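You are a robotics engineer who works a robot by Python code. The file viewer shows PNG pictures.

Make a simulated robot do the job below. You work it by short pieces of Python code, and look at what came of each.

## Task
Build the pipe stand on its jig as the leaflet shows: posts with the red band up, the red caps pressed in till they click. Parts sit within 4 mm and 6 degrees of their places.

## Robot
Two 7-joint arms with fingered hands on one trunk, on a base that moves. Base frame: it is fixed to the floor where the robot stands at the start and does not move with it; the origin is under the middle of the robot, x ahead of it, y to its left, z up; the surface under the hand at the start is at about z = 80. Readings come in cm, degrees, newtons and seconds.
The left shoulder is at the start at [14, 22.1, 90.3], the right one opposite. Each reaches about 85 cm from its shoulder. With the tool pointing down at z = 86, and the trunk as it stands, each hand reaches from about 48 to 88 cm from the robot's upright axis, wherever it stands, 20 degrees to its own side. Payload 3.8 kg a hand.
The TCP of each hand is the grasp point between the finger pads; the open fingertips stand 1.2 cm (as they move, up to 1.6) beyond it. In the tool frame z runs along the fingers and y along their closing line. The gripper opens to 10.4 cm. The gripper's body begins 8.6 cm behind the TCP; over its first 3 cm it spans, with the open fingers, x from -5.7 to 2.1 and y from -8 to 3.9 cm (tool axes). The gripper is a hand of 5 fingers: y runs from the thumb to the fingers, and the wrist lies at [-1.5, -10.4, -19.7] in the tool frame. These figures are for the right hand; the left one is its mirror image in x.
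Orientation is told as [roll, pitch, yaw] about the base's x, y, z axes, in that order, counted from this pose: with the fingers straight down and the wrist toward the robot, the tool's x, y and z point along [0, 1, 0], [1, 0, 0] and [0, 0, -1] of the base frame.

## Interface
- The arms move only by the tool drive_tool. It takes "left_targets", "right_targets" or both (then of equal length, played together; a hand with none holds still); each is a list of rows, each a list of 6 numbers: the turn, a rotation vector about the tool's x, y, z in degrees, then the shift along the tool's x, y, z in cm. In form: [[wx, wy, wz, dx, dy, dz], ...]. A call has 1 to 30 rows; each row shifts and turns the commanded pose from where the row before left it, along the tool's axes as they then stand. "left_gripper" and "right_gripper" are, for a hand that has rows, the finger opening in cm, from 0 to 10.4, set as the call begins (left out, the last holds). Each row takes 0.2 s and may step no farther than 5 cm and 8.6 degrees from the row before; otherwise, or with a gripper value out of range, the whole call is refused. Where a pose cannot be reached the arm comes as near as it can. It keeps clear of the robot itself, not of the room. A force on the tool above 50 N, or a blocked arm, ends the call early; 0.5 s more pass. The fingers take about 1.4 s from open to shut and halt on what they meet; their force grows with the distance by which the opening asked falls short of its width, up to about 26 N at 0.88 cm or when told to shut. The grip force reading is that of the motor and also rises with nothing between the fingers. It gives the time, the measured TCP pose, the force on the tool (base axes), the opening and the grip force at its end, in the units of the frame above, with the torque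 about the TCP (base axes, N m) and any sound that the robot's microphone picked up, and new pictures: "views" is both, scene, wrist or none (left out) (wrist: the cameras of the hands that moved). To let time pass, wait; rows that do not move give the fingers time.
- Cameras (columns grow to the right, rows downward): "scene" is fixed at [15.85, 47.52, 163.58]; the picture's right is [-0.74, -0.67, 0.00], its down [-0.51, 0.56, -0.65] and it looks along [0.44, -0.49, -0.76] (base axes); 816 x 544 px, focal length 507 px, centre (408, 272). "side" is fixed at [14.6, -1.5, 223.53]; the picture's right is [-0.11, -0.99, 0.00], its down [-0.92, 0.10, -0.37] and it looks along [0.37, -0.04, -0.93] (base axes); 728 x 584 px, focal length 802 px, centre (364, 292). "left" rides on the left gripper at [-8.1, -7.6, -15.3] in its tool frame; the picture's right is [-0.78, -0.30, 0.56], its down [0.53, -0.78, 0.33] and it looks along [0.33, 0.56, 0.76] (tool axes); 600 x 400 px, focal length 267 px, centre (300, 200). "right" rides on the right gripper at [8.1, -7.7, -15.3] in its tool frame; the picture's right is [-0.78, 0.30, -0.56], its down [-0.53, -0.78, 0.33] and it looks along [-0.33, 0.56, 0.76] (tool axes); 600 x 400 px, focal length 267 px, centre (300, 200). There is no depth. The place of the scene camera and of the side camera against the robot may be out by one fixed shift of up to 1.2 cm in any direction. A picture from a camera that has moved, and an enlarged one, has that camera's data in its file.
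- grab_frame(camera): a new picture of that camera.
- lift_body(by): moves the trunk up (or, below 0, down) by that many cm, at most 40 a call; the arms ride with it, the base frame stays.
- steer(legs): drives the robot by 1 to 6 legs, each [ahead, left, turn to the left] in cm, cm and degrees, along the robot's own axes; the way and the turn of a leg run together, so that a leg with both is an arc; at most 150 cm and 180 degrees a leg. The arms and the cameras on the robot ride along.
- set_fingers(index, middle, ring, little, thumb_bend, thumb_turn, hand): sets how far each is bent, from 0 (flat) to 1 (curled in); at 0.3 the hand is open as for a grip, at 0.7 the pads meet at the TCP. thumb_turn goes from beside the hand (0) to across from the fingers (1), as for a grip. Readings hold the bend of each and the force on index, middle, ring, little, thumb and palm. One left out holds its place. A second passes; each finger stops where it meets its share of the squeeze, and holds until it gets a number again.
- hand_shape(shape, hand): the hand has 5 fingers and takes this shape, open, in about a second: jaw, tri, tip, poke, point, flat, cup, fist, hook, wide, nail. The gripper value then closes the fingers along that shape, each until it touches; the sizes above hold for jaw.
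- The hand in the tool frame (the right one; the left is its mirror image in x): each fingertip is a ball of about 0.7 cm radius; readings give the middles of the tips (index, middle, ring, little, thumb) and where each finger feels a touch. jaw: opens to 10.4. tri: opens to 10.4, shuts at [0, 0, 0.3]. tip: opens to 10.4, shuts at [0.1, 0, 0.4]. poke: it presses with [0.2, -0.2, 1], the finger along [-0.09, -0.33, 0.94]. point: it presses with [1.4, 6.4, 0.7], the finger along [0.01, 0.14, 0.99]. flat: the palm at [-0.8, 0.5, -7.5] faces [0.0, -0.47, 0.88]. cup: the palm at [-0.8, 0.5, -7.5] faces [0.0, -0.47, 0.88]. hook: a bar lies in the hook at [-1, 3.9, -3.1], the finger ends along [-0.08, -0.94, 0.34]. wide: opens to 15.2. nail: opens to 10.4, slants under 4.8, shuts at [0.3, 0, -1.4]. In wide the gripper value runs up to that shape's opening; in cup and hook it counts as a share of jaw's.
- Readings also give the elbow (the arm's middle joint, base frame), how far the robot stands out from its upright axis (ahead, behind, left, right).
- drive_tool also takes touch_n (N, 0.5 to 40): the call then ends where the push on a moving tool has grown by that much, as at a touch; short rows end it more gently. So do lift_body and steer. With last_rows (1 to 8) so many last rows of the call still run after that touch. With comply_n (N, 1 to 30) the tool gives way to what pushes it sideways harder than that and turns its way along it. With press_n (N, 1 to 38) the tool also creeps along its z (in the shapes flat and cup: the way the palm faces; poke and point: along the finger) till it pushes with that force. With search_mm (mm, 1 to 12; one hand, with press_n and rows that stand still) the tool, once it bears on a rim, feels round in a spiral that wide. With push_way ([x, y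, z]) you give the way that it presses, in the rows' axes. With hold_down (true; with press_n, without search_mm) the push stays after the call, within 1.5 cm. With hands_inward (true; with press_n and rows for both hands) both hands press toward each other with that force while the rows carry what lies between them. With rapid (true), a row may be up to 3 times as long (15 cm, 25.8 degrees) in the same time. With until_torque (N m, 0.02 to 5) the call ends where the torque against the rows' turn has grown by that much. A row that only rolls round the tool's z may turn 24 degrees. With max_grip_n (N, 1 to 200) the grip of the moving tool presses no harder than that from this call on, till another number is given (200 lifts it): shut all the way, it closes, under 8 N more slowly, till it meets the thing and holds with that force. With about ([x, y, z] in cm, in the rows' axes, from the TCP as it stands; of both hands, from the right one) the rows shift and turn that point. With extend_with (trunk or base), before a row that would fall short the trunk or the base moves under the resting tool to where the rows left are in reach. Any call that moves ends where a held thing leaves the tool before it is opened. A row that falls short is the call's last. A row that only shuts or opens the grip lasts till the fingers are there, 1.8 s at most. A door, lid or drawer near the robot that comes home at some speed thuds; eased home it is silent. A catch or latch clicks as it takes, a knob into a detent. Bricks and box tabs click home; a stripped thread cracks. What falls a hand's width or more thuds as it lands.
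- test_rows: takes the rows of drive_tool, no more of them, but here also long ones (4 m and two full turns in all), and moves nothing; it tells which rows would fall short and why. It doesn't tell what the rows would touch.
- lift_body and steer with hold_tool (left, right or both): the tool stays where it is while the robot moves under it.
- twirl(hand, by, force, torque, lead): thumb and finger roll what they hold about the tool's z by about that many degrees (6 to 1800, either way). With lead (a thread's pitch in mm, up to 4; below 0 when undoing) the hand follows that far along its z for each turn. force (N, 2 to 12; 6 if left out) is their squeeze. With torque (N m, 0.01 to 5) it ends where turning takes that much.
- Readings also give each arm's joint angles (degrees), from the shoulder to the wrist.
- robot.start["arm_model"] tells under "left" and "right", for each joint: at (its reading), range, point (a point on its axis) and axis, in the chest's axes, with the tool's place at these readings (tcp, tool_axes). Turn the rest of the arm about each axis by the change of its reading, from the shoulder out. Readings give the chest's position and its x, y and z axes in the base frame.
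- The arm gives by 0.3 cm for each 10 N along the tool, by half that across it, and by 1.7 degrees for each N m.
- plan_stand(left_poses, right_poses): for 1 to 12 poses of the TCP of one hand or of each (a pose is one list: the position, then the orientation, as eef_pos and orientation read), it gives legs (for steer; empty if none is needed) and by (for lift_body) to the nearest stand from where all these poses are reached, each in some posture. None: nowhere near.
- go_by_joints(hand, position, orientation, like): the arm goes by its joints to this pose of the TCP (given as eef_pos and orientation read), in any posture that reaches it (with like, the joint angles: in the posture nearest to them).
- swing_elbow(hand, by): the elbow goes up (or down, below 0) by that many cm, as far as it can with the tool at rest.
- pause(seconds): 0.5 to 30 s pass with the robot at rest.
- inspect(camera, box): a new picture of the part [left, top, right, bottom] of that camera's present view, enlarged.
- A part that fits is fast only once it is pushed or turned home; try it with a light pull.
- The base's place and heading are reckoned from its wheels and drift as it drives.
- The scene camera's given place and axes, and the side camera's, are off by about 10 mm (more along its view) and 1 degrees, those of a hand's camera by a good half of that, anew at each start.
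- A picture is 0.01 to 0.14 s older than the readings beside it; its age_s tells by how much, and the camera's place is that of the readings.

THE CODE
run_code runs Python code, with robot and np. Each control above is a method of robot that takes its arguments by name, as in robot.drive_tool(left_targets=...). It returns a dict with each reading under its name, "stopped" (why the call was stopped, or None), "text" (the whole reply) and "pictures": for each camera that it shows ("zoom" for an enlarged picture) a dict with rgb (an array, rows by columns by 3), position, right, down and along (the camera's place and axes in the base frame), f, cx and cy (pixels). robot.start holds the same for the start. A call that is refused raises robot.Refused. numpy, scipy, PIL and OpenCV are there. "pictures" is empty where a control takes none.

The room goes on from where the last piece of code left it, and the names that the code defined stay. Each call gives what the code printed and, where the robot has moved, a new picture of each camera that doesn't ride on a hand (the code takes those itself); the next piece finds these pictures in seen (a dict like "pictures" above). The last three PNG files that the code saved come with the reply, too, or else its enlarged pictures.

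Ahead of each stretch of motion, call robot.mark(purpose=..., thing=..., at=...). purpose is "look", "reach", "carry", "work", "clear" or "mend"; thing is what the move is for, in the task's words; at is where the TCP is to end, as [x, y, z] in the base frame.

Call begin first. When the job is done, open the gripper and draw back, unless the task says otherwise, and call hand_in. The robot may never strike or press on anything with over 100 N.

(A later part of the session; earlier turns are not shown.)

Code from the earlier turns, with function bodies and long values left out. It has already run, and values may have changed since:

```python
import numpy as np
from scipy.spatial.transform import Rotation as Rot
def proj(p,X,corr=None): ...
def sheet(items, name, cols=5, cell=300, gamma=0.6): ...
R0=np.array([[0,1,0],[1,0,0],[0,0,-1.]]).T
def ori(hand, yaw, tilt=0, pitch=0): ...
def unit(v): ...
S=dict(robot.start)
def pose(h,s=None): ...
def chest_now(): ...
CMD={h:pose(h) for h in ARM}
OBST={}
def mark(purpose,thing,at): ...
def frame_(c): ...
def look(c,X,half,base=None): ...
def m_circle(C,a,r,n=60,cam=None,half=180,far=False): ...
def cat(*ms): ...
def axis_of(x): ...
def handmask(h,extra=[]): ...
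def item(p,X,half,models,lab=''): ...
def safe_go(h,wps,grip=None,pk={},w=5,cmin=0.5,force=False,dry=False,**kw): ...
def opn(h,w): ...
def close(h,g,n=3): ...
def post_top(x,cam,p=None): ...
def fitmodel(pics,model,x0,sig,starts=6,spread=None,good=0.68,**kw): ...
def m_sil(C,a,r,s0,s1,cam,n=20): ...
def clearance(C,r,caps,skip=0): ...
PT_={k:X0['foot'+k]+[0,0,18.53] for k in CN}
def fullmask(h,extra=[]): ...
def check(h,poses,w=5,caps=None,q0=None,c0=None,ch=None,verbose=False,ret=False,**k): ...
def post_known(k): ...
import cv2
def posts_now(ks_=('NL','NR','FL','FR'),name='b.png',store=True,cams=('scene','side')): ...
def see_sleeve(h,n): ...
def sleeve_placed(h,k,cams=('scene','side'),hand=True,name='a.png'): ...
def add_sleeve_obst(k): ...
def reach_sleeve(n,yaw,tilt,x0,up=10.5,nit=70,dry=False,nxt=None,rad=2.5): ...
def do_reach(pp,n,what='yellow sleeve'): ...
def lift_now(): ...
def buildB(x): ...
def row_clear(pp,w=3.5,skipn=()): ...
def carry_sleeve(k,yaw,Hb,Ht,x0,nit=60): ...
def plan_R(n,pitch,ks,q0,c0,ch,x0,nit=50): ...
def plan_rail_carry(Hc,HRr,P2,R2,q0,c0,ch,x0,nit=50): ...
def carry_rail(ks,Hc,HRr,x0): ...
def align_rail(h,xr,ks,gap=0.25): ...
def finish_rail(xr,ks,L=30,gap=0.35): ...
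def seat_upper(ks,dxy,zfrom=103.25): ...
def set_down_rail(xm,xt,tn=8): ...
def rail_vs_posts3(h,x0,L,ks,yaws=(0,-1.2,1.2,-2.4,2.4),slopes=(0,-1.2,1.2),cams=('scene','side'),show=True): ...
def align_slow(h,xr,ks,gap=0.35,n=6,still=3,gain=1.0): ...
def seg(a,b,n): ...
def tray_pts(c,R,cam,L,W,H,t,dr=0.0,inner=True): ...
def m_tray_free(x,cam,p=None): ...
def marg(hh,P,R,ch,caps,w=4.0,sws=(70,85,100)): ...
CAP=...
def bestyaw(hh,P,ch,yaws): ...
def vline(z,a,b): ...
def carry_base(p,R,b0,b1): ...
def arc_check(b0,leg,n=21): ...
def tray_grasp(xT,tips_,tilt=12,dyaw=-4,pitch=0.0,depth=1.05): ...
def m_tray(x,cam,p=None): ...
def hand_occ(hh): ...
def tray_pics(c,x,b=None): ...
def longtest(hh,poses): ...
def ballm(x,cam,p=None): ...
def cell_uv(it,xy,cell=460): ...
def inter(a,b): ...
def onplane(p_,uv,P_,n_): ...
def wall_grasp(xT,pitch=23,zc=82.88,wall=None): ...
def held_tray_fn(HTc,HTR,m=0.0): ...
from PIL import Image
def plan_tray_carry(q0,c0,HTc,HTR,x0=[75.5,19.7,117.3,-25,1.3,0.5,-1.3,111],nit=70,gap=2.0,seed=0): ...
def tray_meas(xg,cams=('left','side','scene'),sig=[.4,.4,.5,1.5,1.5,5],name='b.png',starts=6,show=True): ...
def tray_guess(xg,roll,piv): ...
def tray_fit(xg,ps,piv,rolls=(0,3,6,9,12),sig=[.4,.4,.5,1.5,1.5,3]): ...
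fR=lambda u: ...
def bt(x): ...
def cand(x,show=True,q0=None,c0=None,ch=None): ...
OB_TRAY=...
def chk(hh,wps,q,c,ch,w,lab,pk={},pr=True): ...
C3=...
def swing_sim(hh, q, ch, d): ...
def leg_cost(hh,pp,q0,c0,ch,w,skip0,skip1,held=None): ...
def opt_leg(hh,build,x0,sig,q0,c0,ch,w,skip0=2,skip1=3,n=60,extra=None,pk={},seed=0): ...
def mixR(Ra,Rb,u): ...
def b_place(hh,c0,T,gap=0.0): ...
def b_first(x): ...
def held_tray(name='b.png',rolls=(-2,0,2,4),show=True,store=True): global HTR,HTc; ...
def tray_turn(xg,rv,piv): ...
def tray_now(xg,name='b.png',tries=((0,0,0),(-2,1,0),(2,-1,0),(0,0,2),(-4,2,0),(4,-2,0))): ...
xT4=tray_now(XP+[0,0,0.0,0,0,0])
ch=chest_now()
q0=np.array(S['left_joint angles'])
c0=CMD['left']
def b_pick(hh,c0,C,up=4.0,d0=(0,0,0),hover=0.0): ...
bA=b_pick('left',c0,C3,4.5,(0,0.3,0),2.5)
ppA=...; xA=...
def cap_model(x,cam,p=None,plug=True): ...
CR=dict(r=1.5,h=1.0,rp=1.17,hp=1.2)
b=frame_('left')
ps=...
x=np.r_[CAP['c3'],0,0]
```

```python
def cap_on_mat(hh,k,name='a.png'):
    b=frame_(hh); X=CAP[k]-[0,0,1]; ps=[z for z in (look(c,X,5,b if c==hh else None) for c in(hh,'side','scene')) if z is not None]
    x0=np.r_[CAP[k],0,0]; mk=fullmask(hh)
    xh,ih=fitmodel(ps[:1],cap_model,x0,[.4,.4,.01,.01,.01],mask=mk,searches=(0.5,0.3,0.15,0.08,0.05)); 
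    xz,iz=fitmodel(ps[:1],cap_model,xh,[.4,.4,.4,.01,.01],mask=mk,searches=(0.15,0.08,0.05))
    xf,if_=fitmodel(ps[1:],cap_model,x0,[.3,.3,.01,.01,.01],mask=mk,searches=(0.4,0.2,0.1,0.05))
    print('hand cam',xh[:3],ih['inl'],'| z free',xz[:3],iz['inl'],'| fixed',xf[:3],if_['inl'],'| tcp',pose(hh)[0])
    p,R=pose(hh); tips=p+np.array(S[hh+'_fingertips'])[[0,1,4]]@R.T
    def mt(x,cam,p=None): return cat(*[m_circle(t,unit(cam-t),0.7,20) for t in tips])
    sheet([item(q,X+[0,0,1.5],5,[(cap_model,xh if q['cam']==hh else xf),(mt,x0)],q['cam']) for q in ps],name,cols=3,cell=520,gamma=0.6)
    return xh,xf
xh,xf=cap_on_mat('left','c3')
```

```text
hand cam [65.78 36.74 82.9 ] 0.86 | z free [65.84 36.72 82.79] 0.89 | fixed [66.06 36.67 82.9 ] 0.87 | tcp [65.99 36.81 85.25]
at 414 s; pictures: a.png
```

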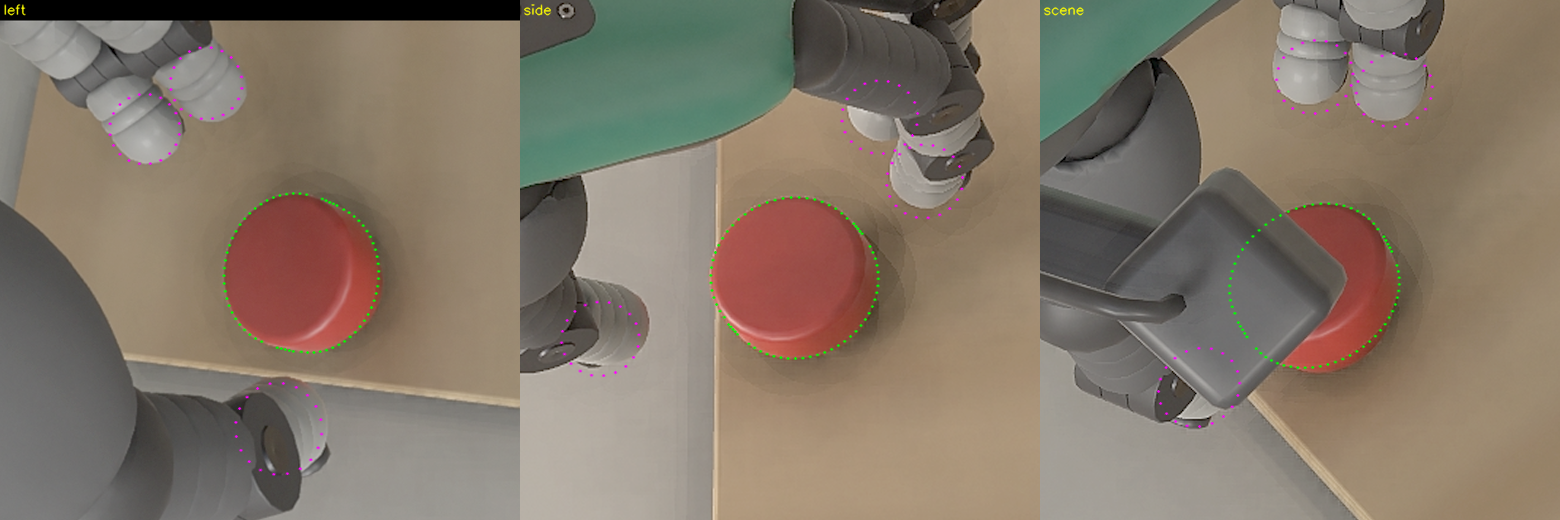

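```python
d=np.r_[(xh[:2]+[0.03,-0.01]),82.74]-pose('left')[0]; print(d)
mark('reach','red cap',CMD['left'][0]+d)
r=safe_go('left',[(CMD['left'][0]+d,None)],grip=4.0,pk=dict(vmax=0.9,wmax=3,acc=0.5),w=4)
def cap_in_hand(hh,x0=None,name='a.png',cams=('side','scene')):
    p,R=pose(hh)
    if x0 is None: a=R@HCa[hh]; x0=np.r_[p+R@HCp[hh],np.degrees(np.arctan(a[:2]/a[2]))]
    b=frame_(hh); X=x0[:3]-[0,0,0.8]; ps=[z for z in (look(c,X,3.6,b if c==hh else None) for c in (hh,)+tuple(cams)) if z is not None]
    x,inf=fitmodel(ps[:1],cap_model,x0,[.25,.25,.15,3,3],mask=fullmask(hh),searches=(0.3,0.15,0.08,0.05)); a=axis_of(x[3:5])
    print('cap',x,inf['inl'],inf['n'],'in tool',R.T@(x[:3]-p),R.T@a)
    sheet([item(q,X,3.6,[(cap_model,x)],q['cam']) for q in ps],name,cols=3,cell=480,gamma=0.6); return x
HCp={'left':np.array([0,0,-0.16]),'right':np.array([0,0,-0.16])}; HCa={'left':np.array([0,0,-1.]),'right':np.array([0,0,-1.])}
x=cap_in_hand('left',xh)
```

```text
[-0.19 -0.08 -2.51]
4 hand (9.0, 'table', 0, 'row0') arm (12.6, 'table', 21, 'row3') joint (49, 'j6', 'row0') end q [5, 66, -4, 64, 107, -65, -78] sw 78 
   every row is in reach
t414.8 left p [65.85 36.65 82.69] rpy [  0.1   -0.1  -60.12] err [-0.04  0.05 -0.05] [-0.04 -0.14  0.07] F [-0.3, 0.2, -0.1] w 3.83 g 0.1 ff [0.0, 0.0, 0.0, 0.1, 0.0, 0.1] sw 79 elb [30.45, 41.21, 110.95] lift -30.0
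   > left joints allow a turn about the tool's z of: [40.0, -40.0]
cap [65.78 36.59 82.87  0.02 -0.88] 0.46 70 in tool [-0.1   0.02 -0.18] [-0.01  0.02 -1.  ]
at 415 s; pictures: scene, side, a.png
```

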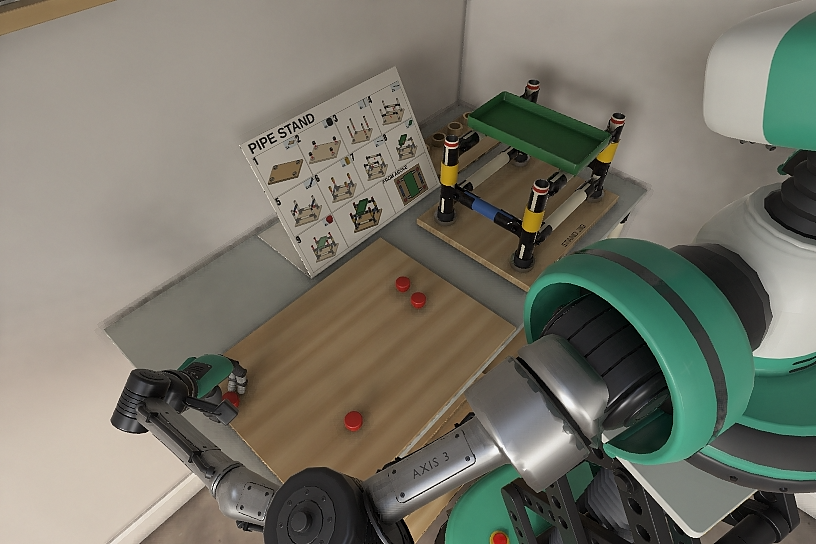

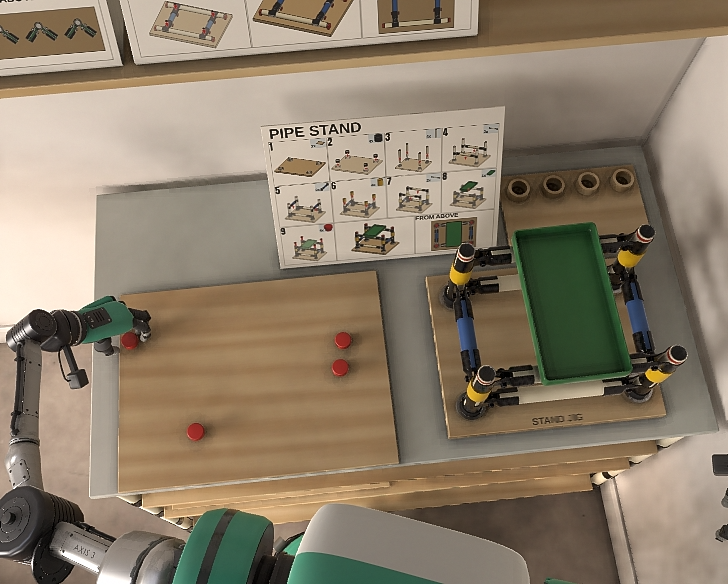

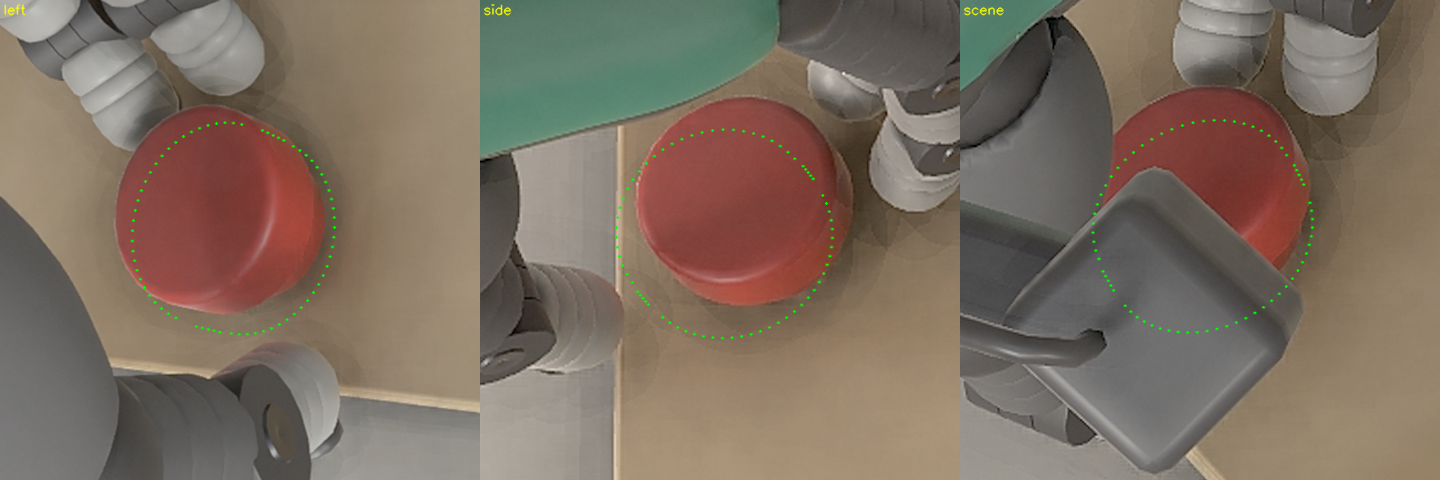

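```python
x=cap_in_hand('left',xh+[0.25,-0.25,0,0,0]); print(S['left_fingertips'])
```

```text
cap [66.12 36.34 82.92  0.38  0.83] 0.93 70 in tool [ 0.07  0.4  -0.23] [ 0.01 -0.01 -1.  ]
[[-0.87, 2.73, 0.4], [0.86, 2.72, 0.43], [2.52, -0.64, -5.62], [3.73, -0.85, -6.21], [0.04, -2.76, 0.29]]
at 415 s; pictures: a.png
```

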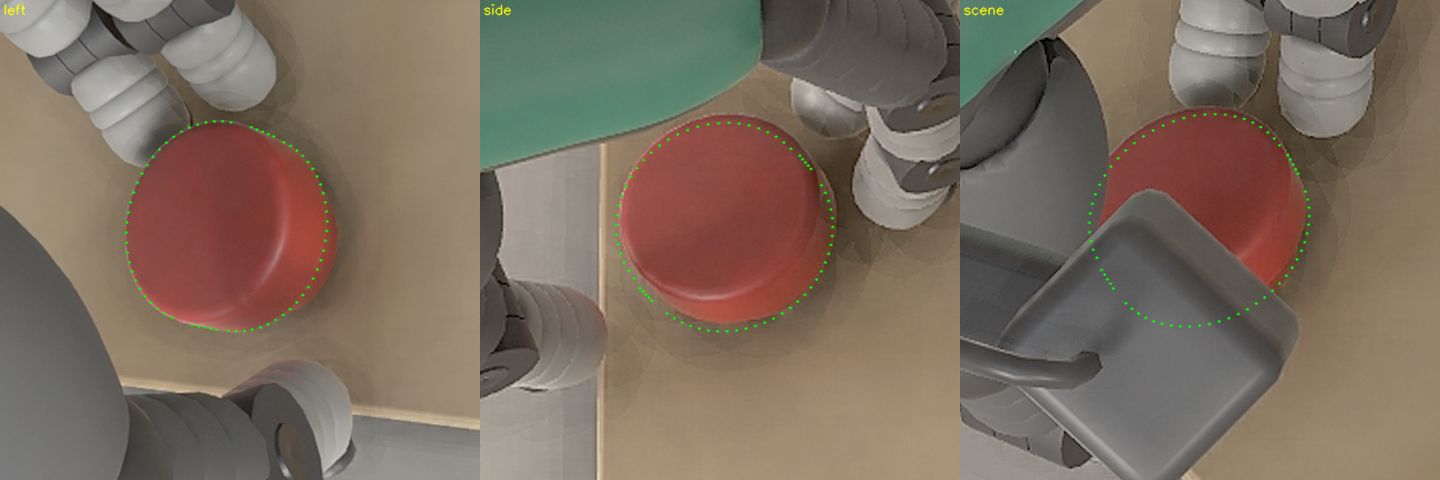

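```python
r=close('left',15); print(S['left_fingertips'],S['left_touch'])
p,R=pose('left'); x=cap_in_hand('left',np.r_[p+R@np.array([0.05,0.1,-0.22]),0,0])
```

```text
t417.5 left p [65.86 36.65 82.72] rpy [  0.1   -0.1  -60.02] err [-0.03  0.05 -0.02] [-0.04 -0.14  0.17] F [-0.1, 0.8, 0.4] w 2.13 g 14.7 ff [6.7, 6.5, 0.1, 0.0, 13.8, 0.0] sw 79 elb [30.45, 41.21, 110.95] lift -30.0
   > left joints allow a turn about the tool's z of: [40.0, -40.0]
[[-0.91, 1.57, 0.43], [0.86, 1.88, 0.46], [2.5, -0.37, -6.66], [3.63, -0.43, -6.98], [0.01, -2.01, 0.27]] [[-0.6, 1.34, 0.41], [0.79, 1.4, 0.39], None, None, [-0.02, -1.59, 0.34]]
cap [66.04 36.66 82.93 -0.55 -0.31] 0.98 46 in tool [ 0.15  0.08 -0.21] [-0.01  0.   -1.  ]
at 418 s; pictures: scene, side, a.png
```

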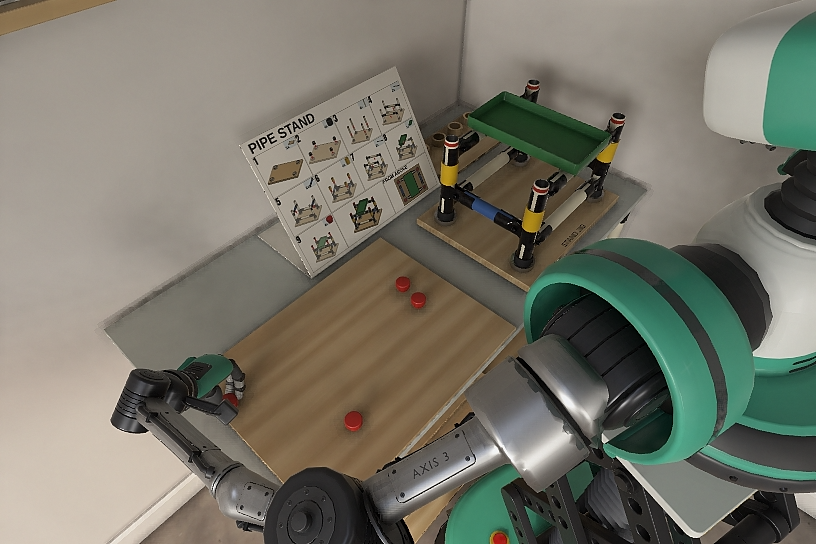

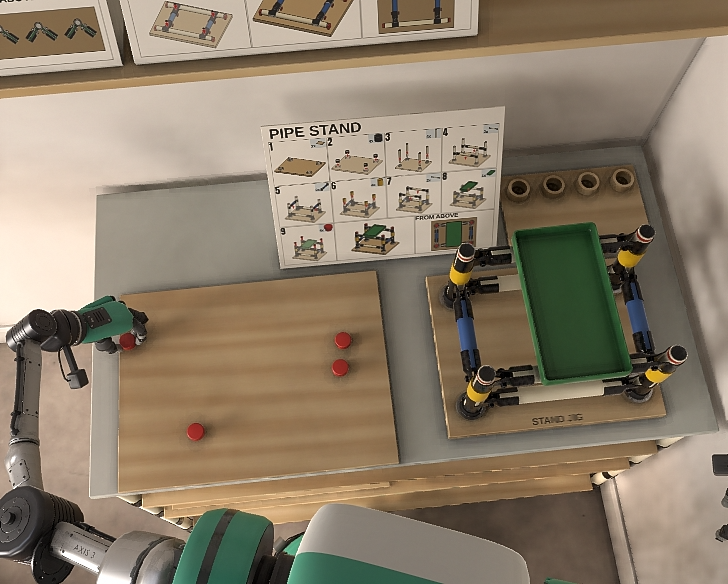

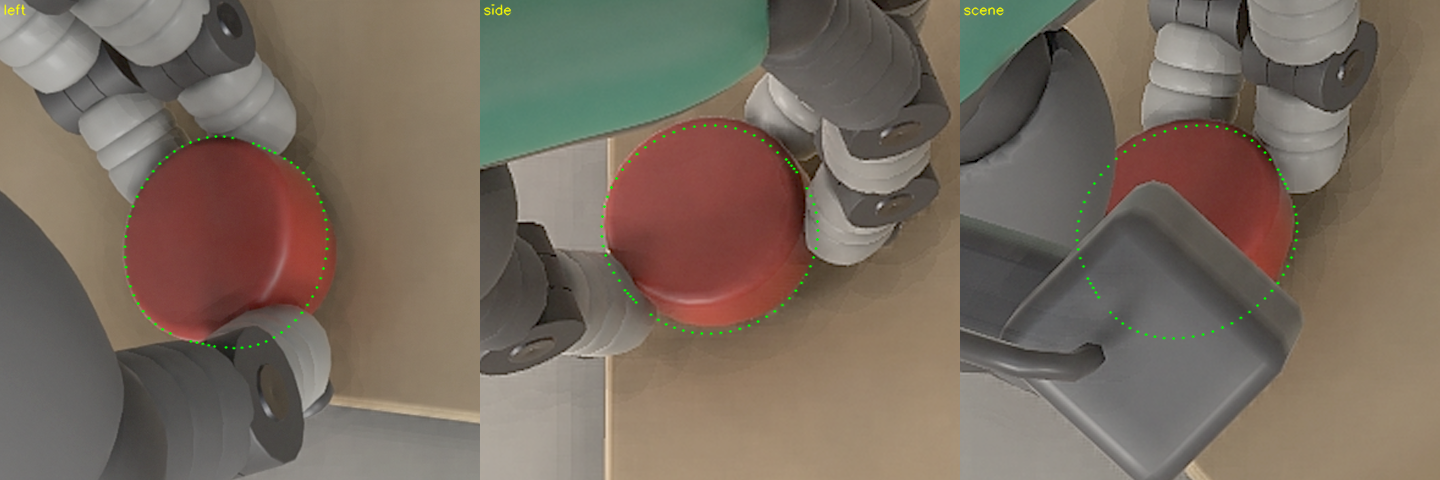

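```python
HCp['left']=R.T@(x[:3]-p); HCa['left']=R.T@axis_of(x[3:5])
def cap_tcp(hh,k,Rr,gap):   # TCP that holds the plug's bottom 'gap' above the post top
    return np.r_[PT_[k][:2],103.43+gap+2.1]-Rr@HCp[hh]
def b_place(hh,c0,k,gap=0.9):
    def build(x):
        Rr=ori(hh,x[4]); T=cap_tcp(hh,k,Rr,gap); return [(c0[0]+[0,0,3],c0[1],2),(np.array(x[:3]),mixR(c0[1],Rr,x[3]),14),(T+[x[5],x[6],2.6],Rr,3),(T,Rr)]
    return build
def held_cap(pp):
    return min(clearance(np.array([p+[0,0,-1.0]]),np.array([1.6]),OBST,skip=1)[0] for p,R in pp[2:-4])
c0=CMD['left']; q0=np.array(S['left_joint angles']); bB=b_place('left',c0,'FL')
xB,qB_,ppB=opt_leg('left',bB,[72,-2,104,40,-50,0,2.5],[3,4,2,12,8,0.7,0.7],q0,c0,chest_now(),3,skip0=0,skip1=4,n=50,extra=lambda Q,x:0.003*(x[4]+45)**2+0.3*max(0,x[6]-3)**2)
print(held_cap(ppB)); print(row_clear(ppB,w=3).round(1).T)
for d in(-6,6): print(check('left',ppB,w=3,q0=swing_sim('left',q0,chest_now(),d)))
for p_,R_ in ppB[-7:]: print(p_)
```

```text
cost 8.9->8.9 (5.9, 10.8, 33, 7) len 70 [ 72.  -7. 104.  23. -51.   0.   3.] q [ 72.  10. -49.  72.  47. -78.  12.] sw 48
6.674440328763975
[[ 9.   9.   9.   9.   9.   9.   9.   9.   9.   9.   9.   9.   9.   9.   8.8  5.9  4.   3.1  2.1  1.6]
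 [13.9 16.1 17.5 19.1 20.6 22.1 22.  20.5 18.8 17.2 15.5 13.9 12.5 11.5 10.9 10.8 10.9 11.4 12.2 12.6]]
hand (1.6, 'PFL', 1, 'row19') arm (10.8, 'shelf', 25, 'row15') joint (32, 'j6', 'row15') end q [71, 9, -47, 72, 46, -79, 11] sw 46
hand (1.6, 'PFL', 1, 'row19') arm (10.7, 'shelf', 25, 'row15') joint (33, 'j6', 'row16') end q [73, 11, -51, 72, 49, -78, 12] sw 50
[ 70.84  -7.65 104.25]
[ 70.39 -11.33 105.56]
[ 69.63 -14.99 106.78]
[ 68.81 -18.63 107.97]
[ 68.22 -21.69 108.17]
[ 68.09 -23.37 106.91]
[ 68.04 -24.15 106.22]
at 418 s; pictures: none, as the robot has not moved
```

```python
mark('carry','red cap',ppB[-1][0]-[0,0,2.1])
r=safe_go('left',bB(xB),w=3); print(S['left_joint angles'],S['left_finger forces'],S['left_fingertips'])
p,R=pose('left'); a=R@HCa['left']; x0=np.r_[p+R@HCp['left'],np.degrees(np.arctan(a[:2]/a[2]))]
b=frame_('left'); X=PT_['FL']+[0,0,1.2]; ps=[z for z in (look(c,X,4,b if c=='left' else None) for c in ('left','side','scene')) if z is not None]
def cap_full(x,cam,p=None):
    a=axis_of(x[3:5]); T=x[:3]; return cat(cap_model(x,cam),m_circle(T-a*(CR['h']+CR['hp']),a,CR['rp'],20,cam,70))
sheet([item(q,X,4,[(cap_full,x0),(lambda x,cam,p=None:post_top(x,cam),post_known('FL'))],q['cam']) for q in ps],'a.png',cols=3,cell=520,gamma=0.6)
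sheet([item(q,X,4,[],q['cam']) for q in ps],'b.png',cols=3,cell=520,gamma=0.6)
```

```text
20 hand (1.6, 'PFL', 1, 'row19') arm (10.8, 'shelf', 25, 'row15') joint (33, 'j6', 'row15') end q [72, 10, -49, 72, 47, -78, 12] sw 48 
   every row is in reach
t421.9 left p [ 67.96 -24.22 106.09] rpy [  0.1    0.1  -51.02] err [-0.08 -0.07 -0.13] [ 0.14 -0.01 -0.1 ] F [0.2, 0.1, -0.6] w 2.05 g 15.2 ff [7.1, 7.4, 0.0, 0.1, 13.8, 0.0] sw 48 elb [46.91, 11.36, 113.69] lift -30.0
   > left joints allow a turn about the tool's z of: [50.0, -90.0]
[72.2, 10.2, -49.2, 71.6, 47.5, -78.5, 11.6] [7.1, 7.4, 0.0, 0.1, 13.8, 0.0] [[-0.91, 1.57, 0.43], [0.86, 1.88, 0.46], [2.5, -0.37, -6.66], [3.63, -0.43, -6.98], [0.01, -2.01, 0.27]]
at 422 s; pictures: scene, side, a.png, b.png
```

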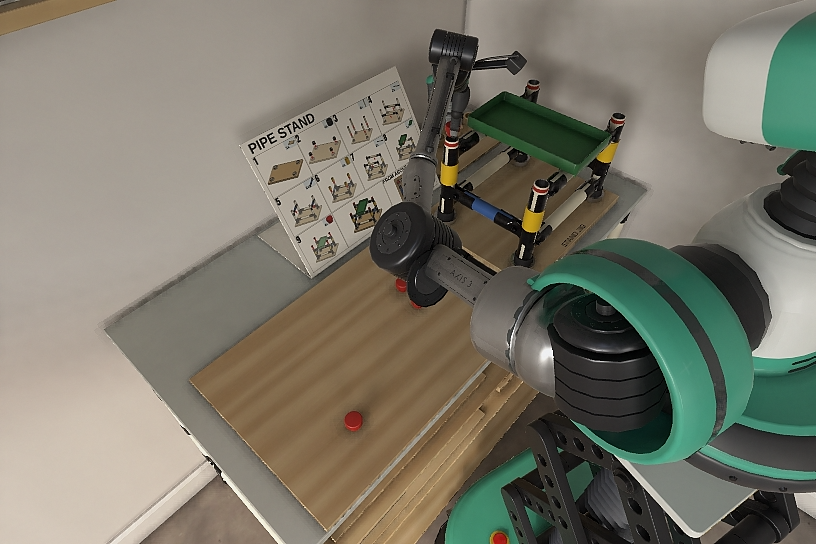

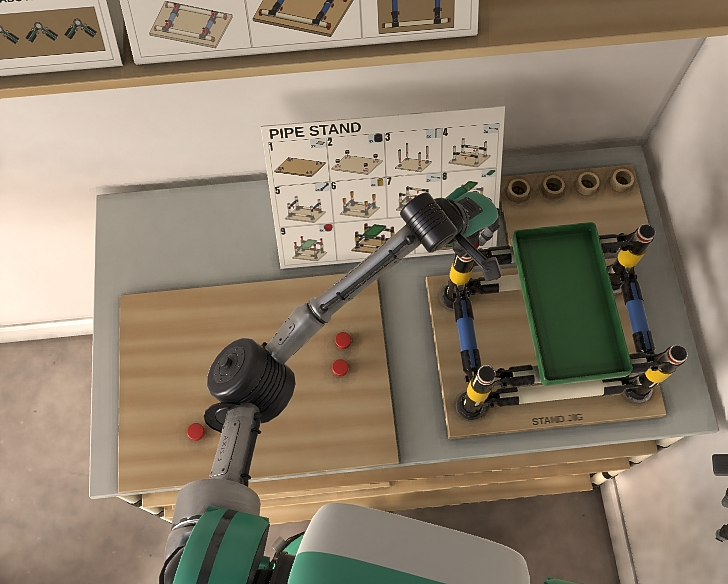

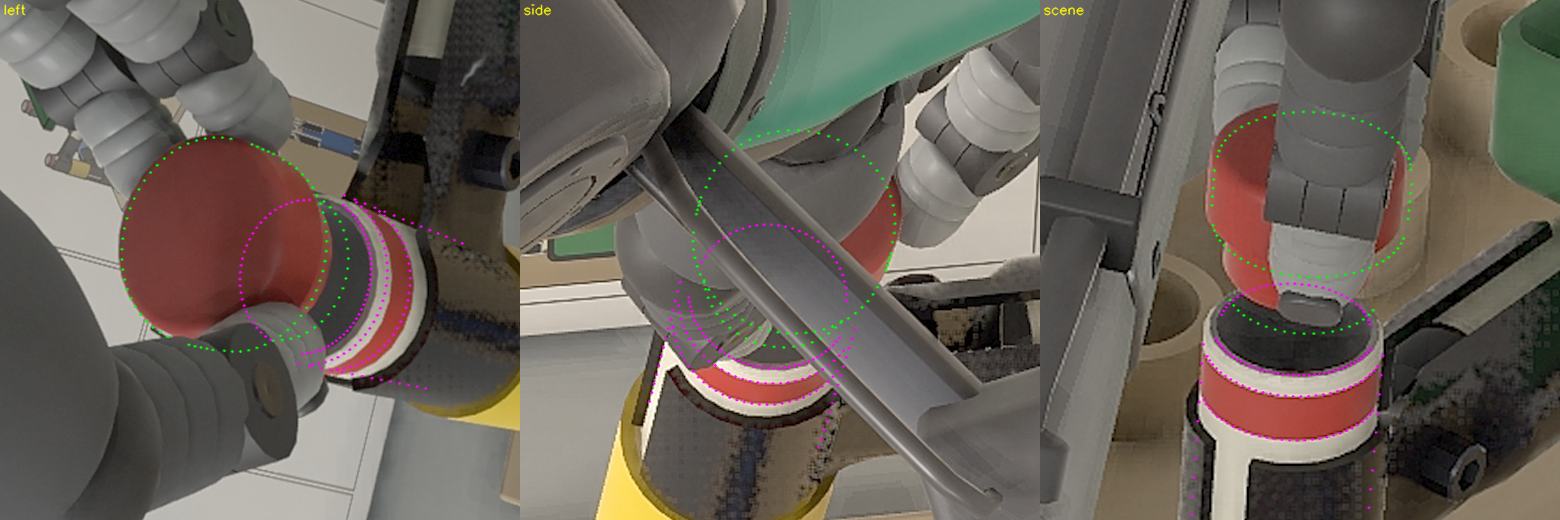

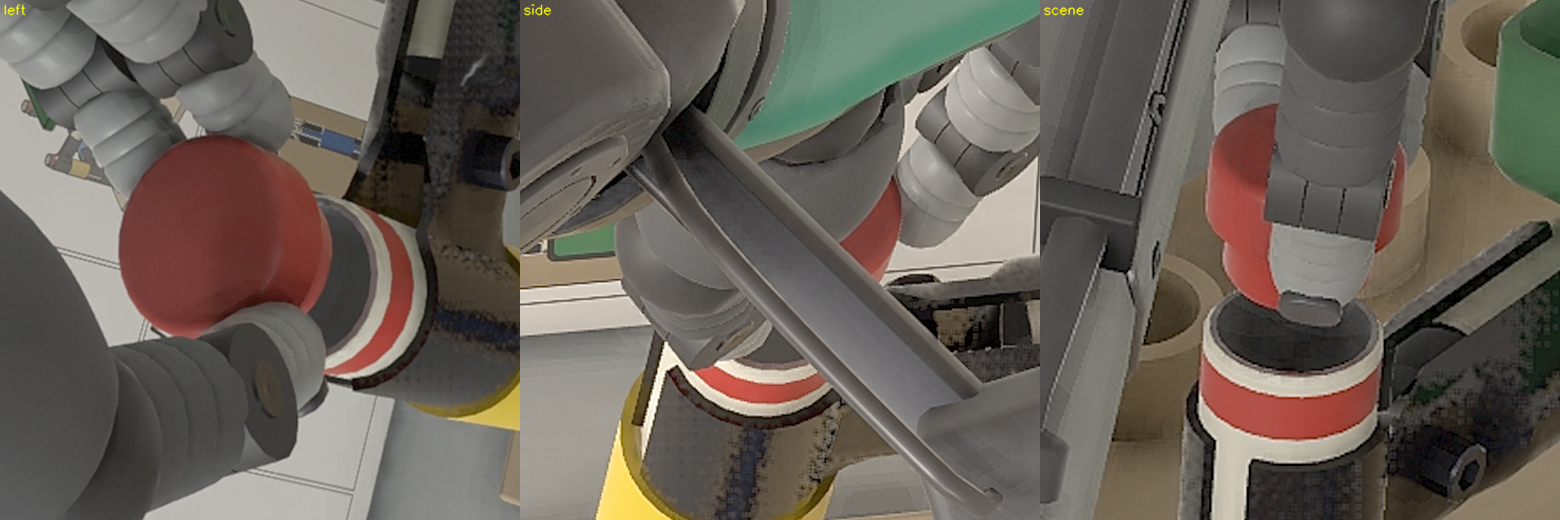

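```python
def redmask(p,P,t,T=None):
    # keep model points that have red within a few pixels
    im=p['rgb'].astype(float); red=((im[...,0]>1.55*im[...,1])&(im[...,0]>1.55*im[...,2])&(im[...,0]>35)).astype(np.uint8)
    ppc=p['f']/np.linalg.norm(P.mean(0)-t); k=max(3,int(0.3*ppc)); d=cv2.dilate(red,np.ones((k,k),np.uint8)); uv=np.round(proj(p,P)).astype(int)
    ok=(uv[:,0]>=0)&(uv[:,0]<im.shape[1])&(uv[:,1]>=0)&(uv[:,1]<im.shape[0]); o=np.zeros(len(P),bool); o[ok]=d[uv[ok,1],uv[ok,0]]>0; return o
import cv2
def cap_model(x,cam,p=None):
    a=axis_of(x[3:5]); T=x[:3]
    return cat(m_circle(T,a,CR['r']-0.04,30,cam,88,far=True),m_circle(T-a*CR['h'],a,CR['r']-0.02,30,cam,80),m_sil(T,a,CR['r'],-CR['h']+0.15,-0.15,cam,8))
CR['h']=1.08
def post_band(x,cam,p=None):
    C=x[:3]; a=axis_of(x[3:5])
    return cat(m_circle(C-0.3*a,a,1.405,30,cam,75),m_circle(C-1.1*a,a,1.405,30,cam,75),m_sil(C,a,1.405,-1.05,-0.35,cam,6))
def cap_vs_post(hh,k,cams=('scene','side'),x0=None,name='a.png'):
    p,Rm=pose(hh); a=Rm@HCa[hh]
    if x0 is None: x0=np.r_[p+Rm@HCp[hh],np.degrees(np.arctan(a[:2]/a[2]))]
    b=frame_(hh); X=PT_[k]+[0,0,0.9]; ps=[z for z in (look(c,X,4,b if c==hh else None) for c in (hh,)+tuple(cams)) if z is not None]
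    def pk(d):
        x=post_known(k).copy(); x[:2]+=d; x[3:5]+=np.degrees(d/21.); return x
    def m(x,cam,p):
        d=x[5:8] if p['cam']==hh else np.zeros(3)
        P,T=cat(cap_model(x[:5],cam+d),post_band(pk(x[8:10]),cam+d)); return P-d,T
    fm=fullmask(hh)
    def mk(q,P,t): return redmask(q,P,t)&(fm(q,P,t) if q['cam']!='scene' else handmask(hh,[])(q,P,t))
    x,inf=fitmodel(ps,m,np.r_[x0,np.zeros(5)],[.2,.2,.15,1.5,1.5,.15,.15,.1,.12,.12],mask=mk,searches=(0.3,0.15,0.1,0.06),starts=4,good=0.8)
    PT_[k]=PT_[k]+np.r_[x[8:10],0]; bot=x[:3]-2.1*axis_of(x[3:5]); print('cap',x,inf['inl'],inf['n'],'sd',inf['sd'][:5],'\n  plug bottom - post top',bot-PT_[k],'post',PT_[k],post_known(k)[3:])
    x_=x.copy(); x_[8:]=0; sheet([item(q,X,4,[(m,x_)],q['cam']) for q in ps],name,cols=3,cell=520,gamma=0.6); return x,bot-PT_[k]
xc,off=cap_vs_post('left','FL')
```

```text
cap [ 68.34 -24.3  106.34   0.27  -0.76   0.02  -0.06   0.12   0.     0.02] 0.9 206 sd [0.02 0.03 0.04 1.06 1.2 ] 
  plug bottom - post top [ 0.12 -0.17  0.8 ] post [ 68.21 -24.1  103.44] [-0.39  0.13]
at 422 s; pictures: a.png
```

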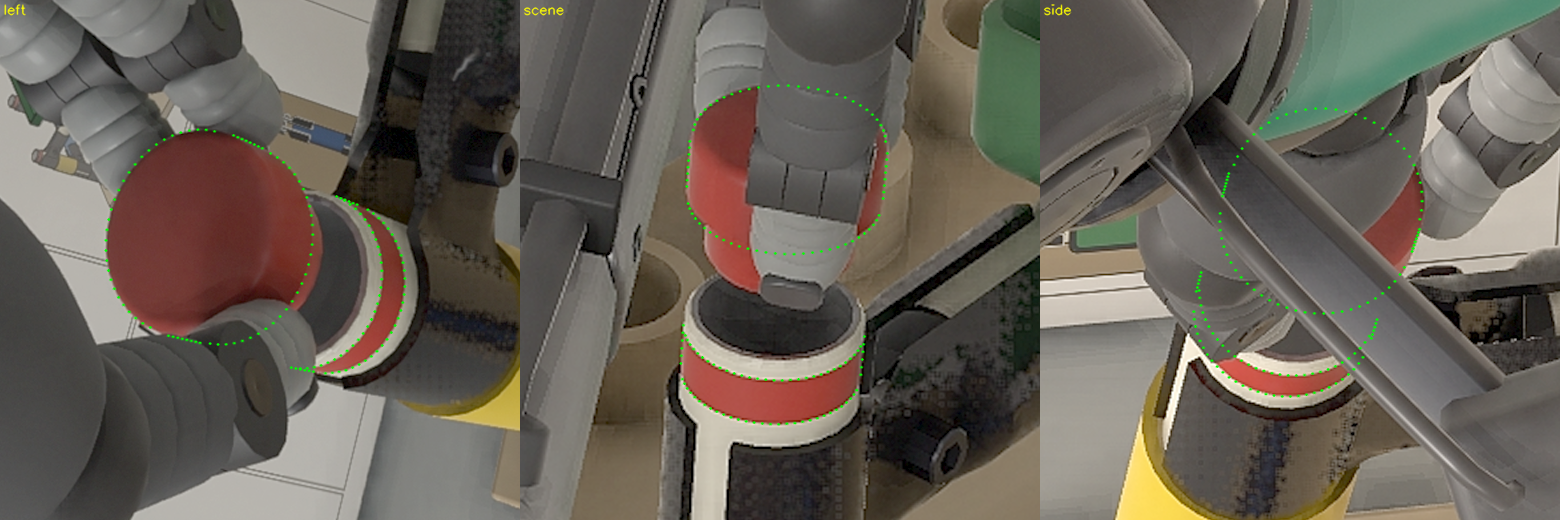

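```python
z0=pose('left')[0][2]; P=CMD['left'][0]+[-0.09,0.17,0]
mark('carry','red cap',P-[0,0,1.9])
r=safe_go('left',[(P-[0,0,0.45],None,0.2),(P-[0,0,2.1],None)],pk=dict(vmax=0.25,wmax=3,acc=0.3),w=3,touch_n=3.5)
print('sank',z0-pose('left')[0][2]); print([l for l in r['text'].split('\n') if 'sound' in l.lower() or 'click' in l.lower()])
xc,off=cap_vs_post('left','FL')
```

```text
9 hand (-0.0, 'PFL', 1, 'row8') arm (12.6, 'shelf', 25, 'row0') joint (33, 'j2', 'row0') end q [70, 11, -50, 73, 47, -77, 12] sw 48 
   every row is in reach
t423.8 left p [ 68.08 -24.04 105.08] rpy [  0.1    0.   -51.02] err [0. 0. 0.] [0. 0. 0.] F [1.1, -1.0, -0.4] w 2.06 g 14.7 ff [8.6, 7.7, 0.1, 0.1, 14.6, 0.1] sw 48 elb [46.63, 11.64, 113.28] lift -30.1
   STOPPED: stopped in row 7 (left hand): the force on the tool changed by as much as was asked; the commanded pose now lies on the row's line, as far along as the tool got
   > left joints allow a turn about the tool's z of: [50.0, -90.0]
   > stopped in row 7 (left hand): the force on the tool changed by as much as was asked; the commanded pose now lies on the row's line, as far along as the tool got
sank 1.0100000000000051
[]
cap [ 68.34 -24.09 105.29   0.17  -0.81   0.15  -0.1    0.1    0.02   0.  ] 0.88 211 sd [0.02 0.03 0.03 1.07 1.15] 
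  plug bottom - post top [ 0.1   0.03 -0.25] post [ 68.23 -24.09 103.44] [-0.33  0.14]
at 424 s; pictures: scene, side, a.png
```

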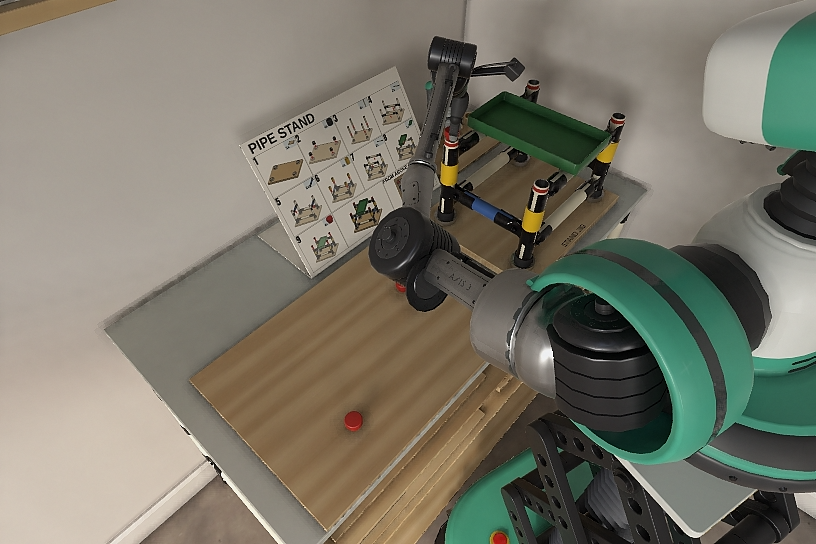

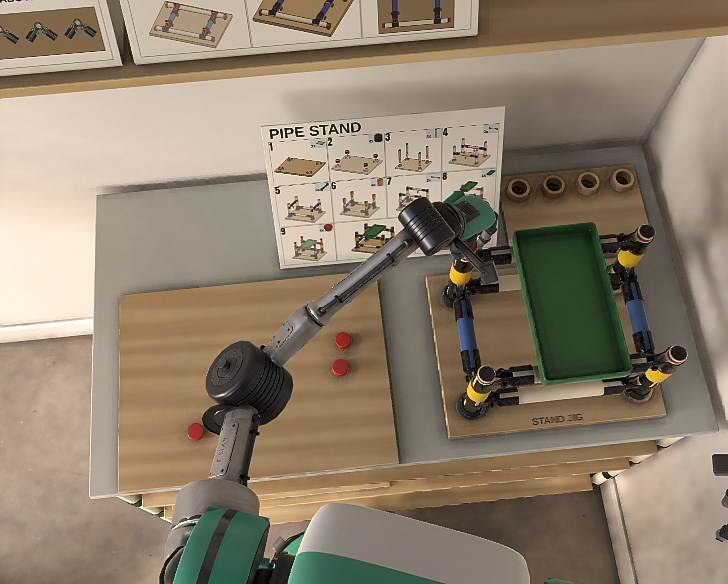

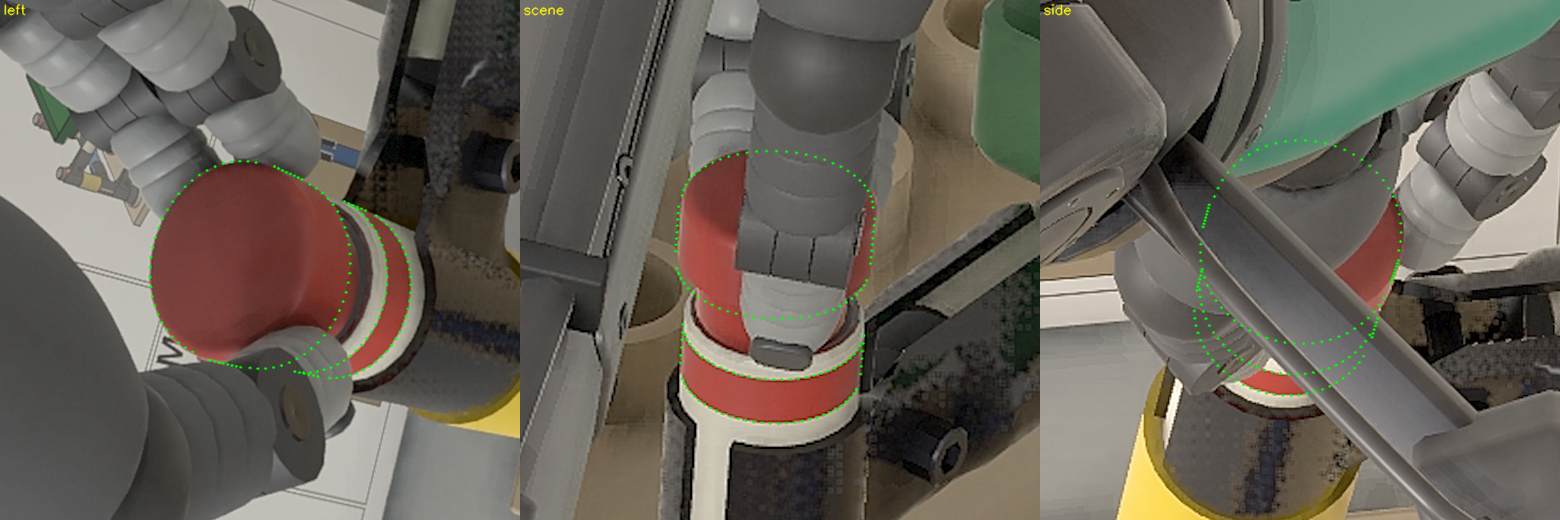

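```python
b=frame_('left'); X=PT_['FL']+[0,0,0.3]; ps=[z for z in (look(c,X,2.2,b if c=='left' else None) for c in ('left','scene')) if z is not None]
def mp(x,cam,p=None):
    a=axis_of(x[3:5]); return cat(m_circle(x[:3]-2.1*a,a,1.1,20,cam,100),m_sil(x[:3],a,1.1,-2.1,-1.1,cam,6))
sheet([item(q,X,2.2,[],q['cam']) for q in ps]+[item(ps[1],X,2.2,[(mp,xc[:5])],'scene')],'a.png',cols=3,cell=540,gamma=0.5)
print(r['text'][:900])
```

```text
t: 423.8
left_eef_pos: [68.39, -23.79, 105.08]
left_orientation: [0.1, 0.0, -50.7]
left_wrist_force: [1.1, -1.0, -0.4]
left_ft_torque: [-0.03, -0.01, 0.01]
left_width: 2.06
left_grasp_force: 14.7
left_shape: tri
left_bend: [0.63, 0.61, 1.0, 1.0, 0.6, 1.0]
left_finger forces: [8.6, 7.7, 0.1, 0.1, 14.6, 0.1]
left_fingertips: [[-0.91, 1.57, 0.43], [0.81, 1.84, 0.32], [2.5, -0.37, -6.66], [3.63, -0.43, -6.98], [0.01, -2.01, 0.27]]
left_touch: [[-0.65, 1.18, 0.36], [0.67, 1.44, 0.42], -, -, [0.02, -1.45, 0.3]]
left_joint angles: [71.0, 10.8, -49.3, 72.4, 47.1, -77.7, 11.7]
left_elbow: [46.63, 11.64, 113.28]
right_eef_pos: [22.13, -51.7, 110.28]
right_orientation: [-0.1, 22.2, -42.4]
right_wrist_force: [-0.1, -0.1, 0.4]
right_ft_torque: [0.03, -0.02, -0.01]
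right_width: 4.02
right_grasp_force: 0.1
right_shape: tri
right_bend: [0.55, 0.55, 0.95, 0.96, 0.54, 1.0]
right_finger forces: [0.1, 0.0,
at 424 s; pictures: a.png
```

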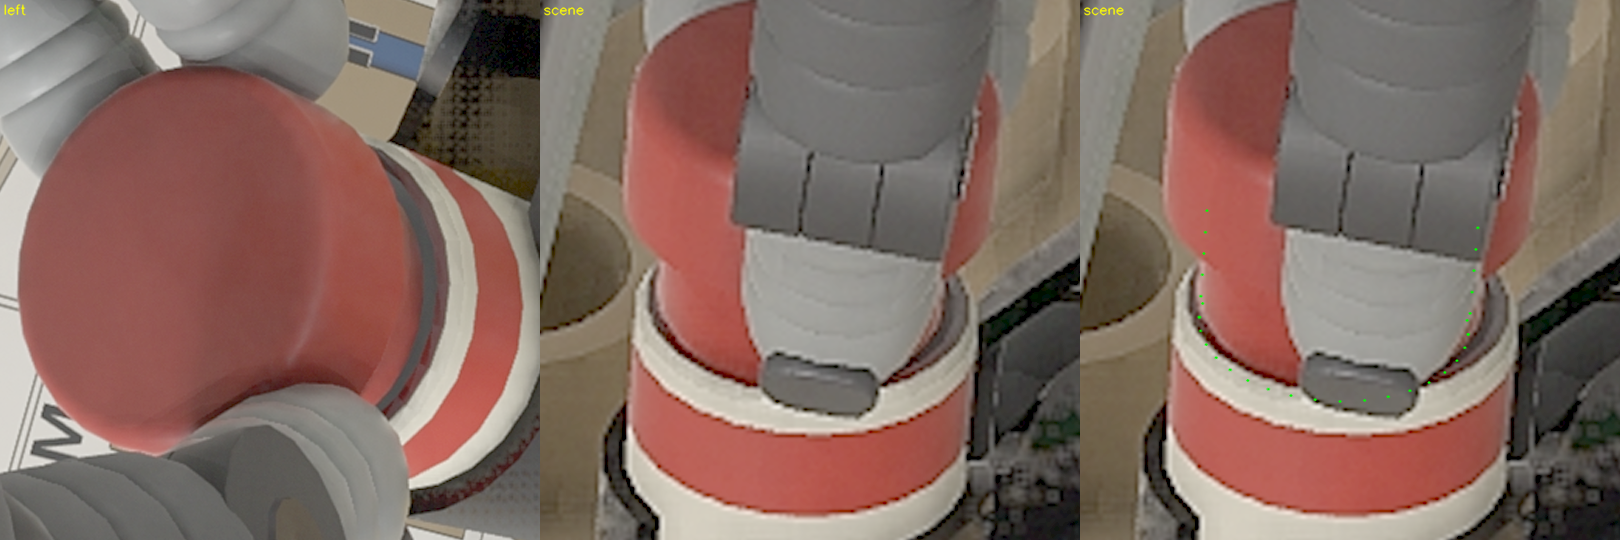

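```python
def sounds(r): return [l for l in r['text'].split('\n') if any(w in l.lower() for w in('sound','click','heard','thud','snap'))]
P=CMD['left'][0]+[-0.11,-0.03,0]
mark('work','red cap',P-[0,0,0.9])
r=safe_go('left',[(P,None,0.05),(P-[0,0,1.25],None)],pk=dict(vmax=0.18,wmax=3,acc=0.3),w=3,touch_n=8)
print('sank',z0-pose('left')[0][2],sounds(r),S['left_fingertips'])
xc,off=cap_vs_post('left','FL')
```

```text
8 hand (-0.1, 'PFL', 1, 'row7') arm (13.2, 'shelf', 25, 'row0') joint (33, 'j2', 'row0') end q [70, 11, -50, 73, 47, -77, 12] sw 48 
   every row is in reach
t425.7 left p [ 67.88 -23.96 104.19] rpy [  0.    -0.3  -50.92] err [-0.09  0.11  0.36] [-0.3  -0.11  0.1 ] F [0.2, -0.9, 3.3] w 2.02 g 15.0 ff [8.4, 7.2, 0.1, 0.0, 14.3, 0.0] sw 48 elb [46.8, 11.53, 112.7] lift -30.1
   > left joints allow a turn about the tool's z of: [60.0, -90.0]
   > heard: snap
sank 1.9000000000000057 ['heard: snap'] [[-0.91, 1.57, 0.43], [0.85, 1.67, 0.34], [2.5, -0.37, -6.66], [3.63, -0.43, -6.98], [-0.1, -1.99, 0.28]]
cap [ 68.16 -23.99 104.33   0.44   0.37   0.09  -0.02   0.08  -0.06   0.06] 0.73 161 sd [0.03 0.02 0.04 1.2  1.19] 
  plug bottom - post top [-0.04  0.03 -1.2 ] post [ 68.18 -24.03 103.44] [-0.49  0.31]
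at 426 s; pictures: scene, side, a.png
```

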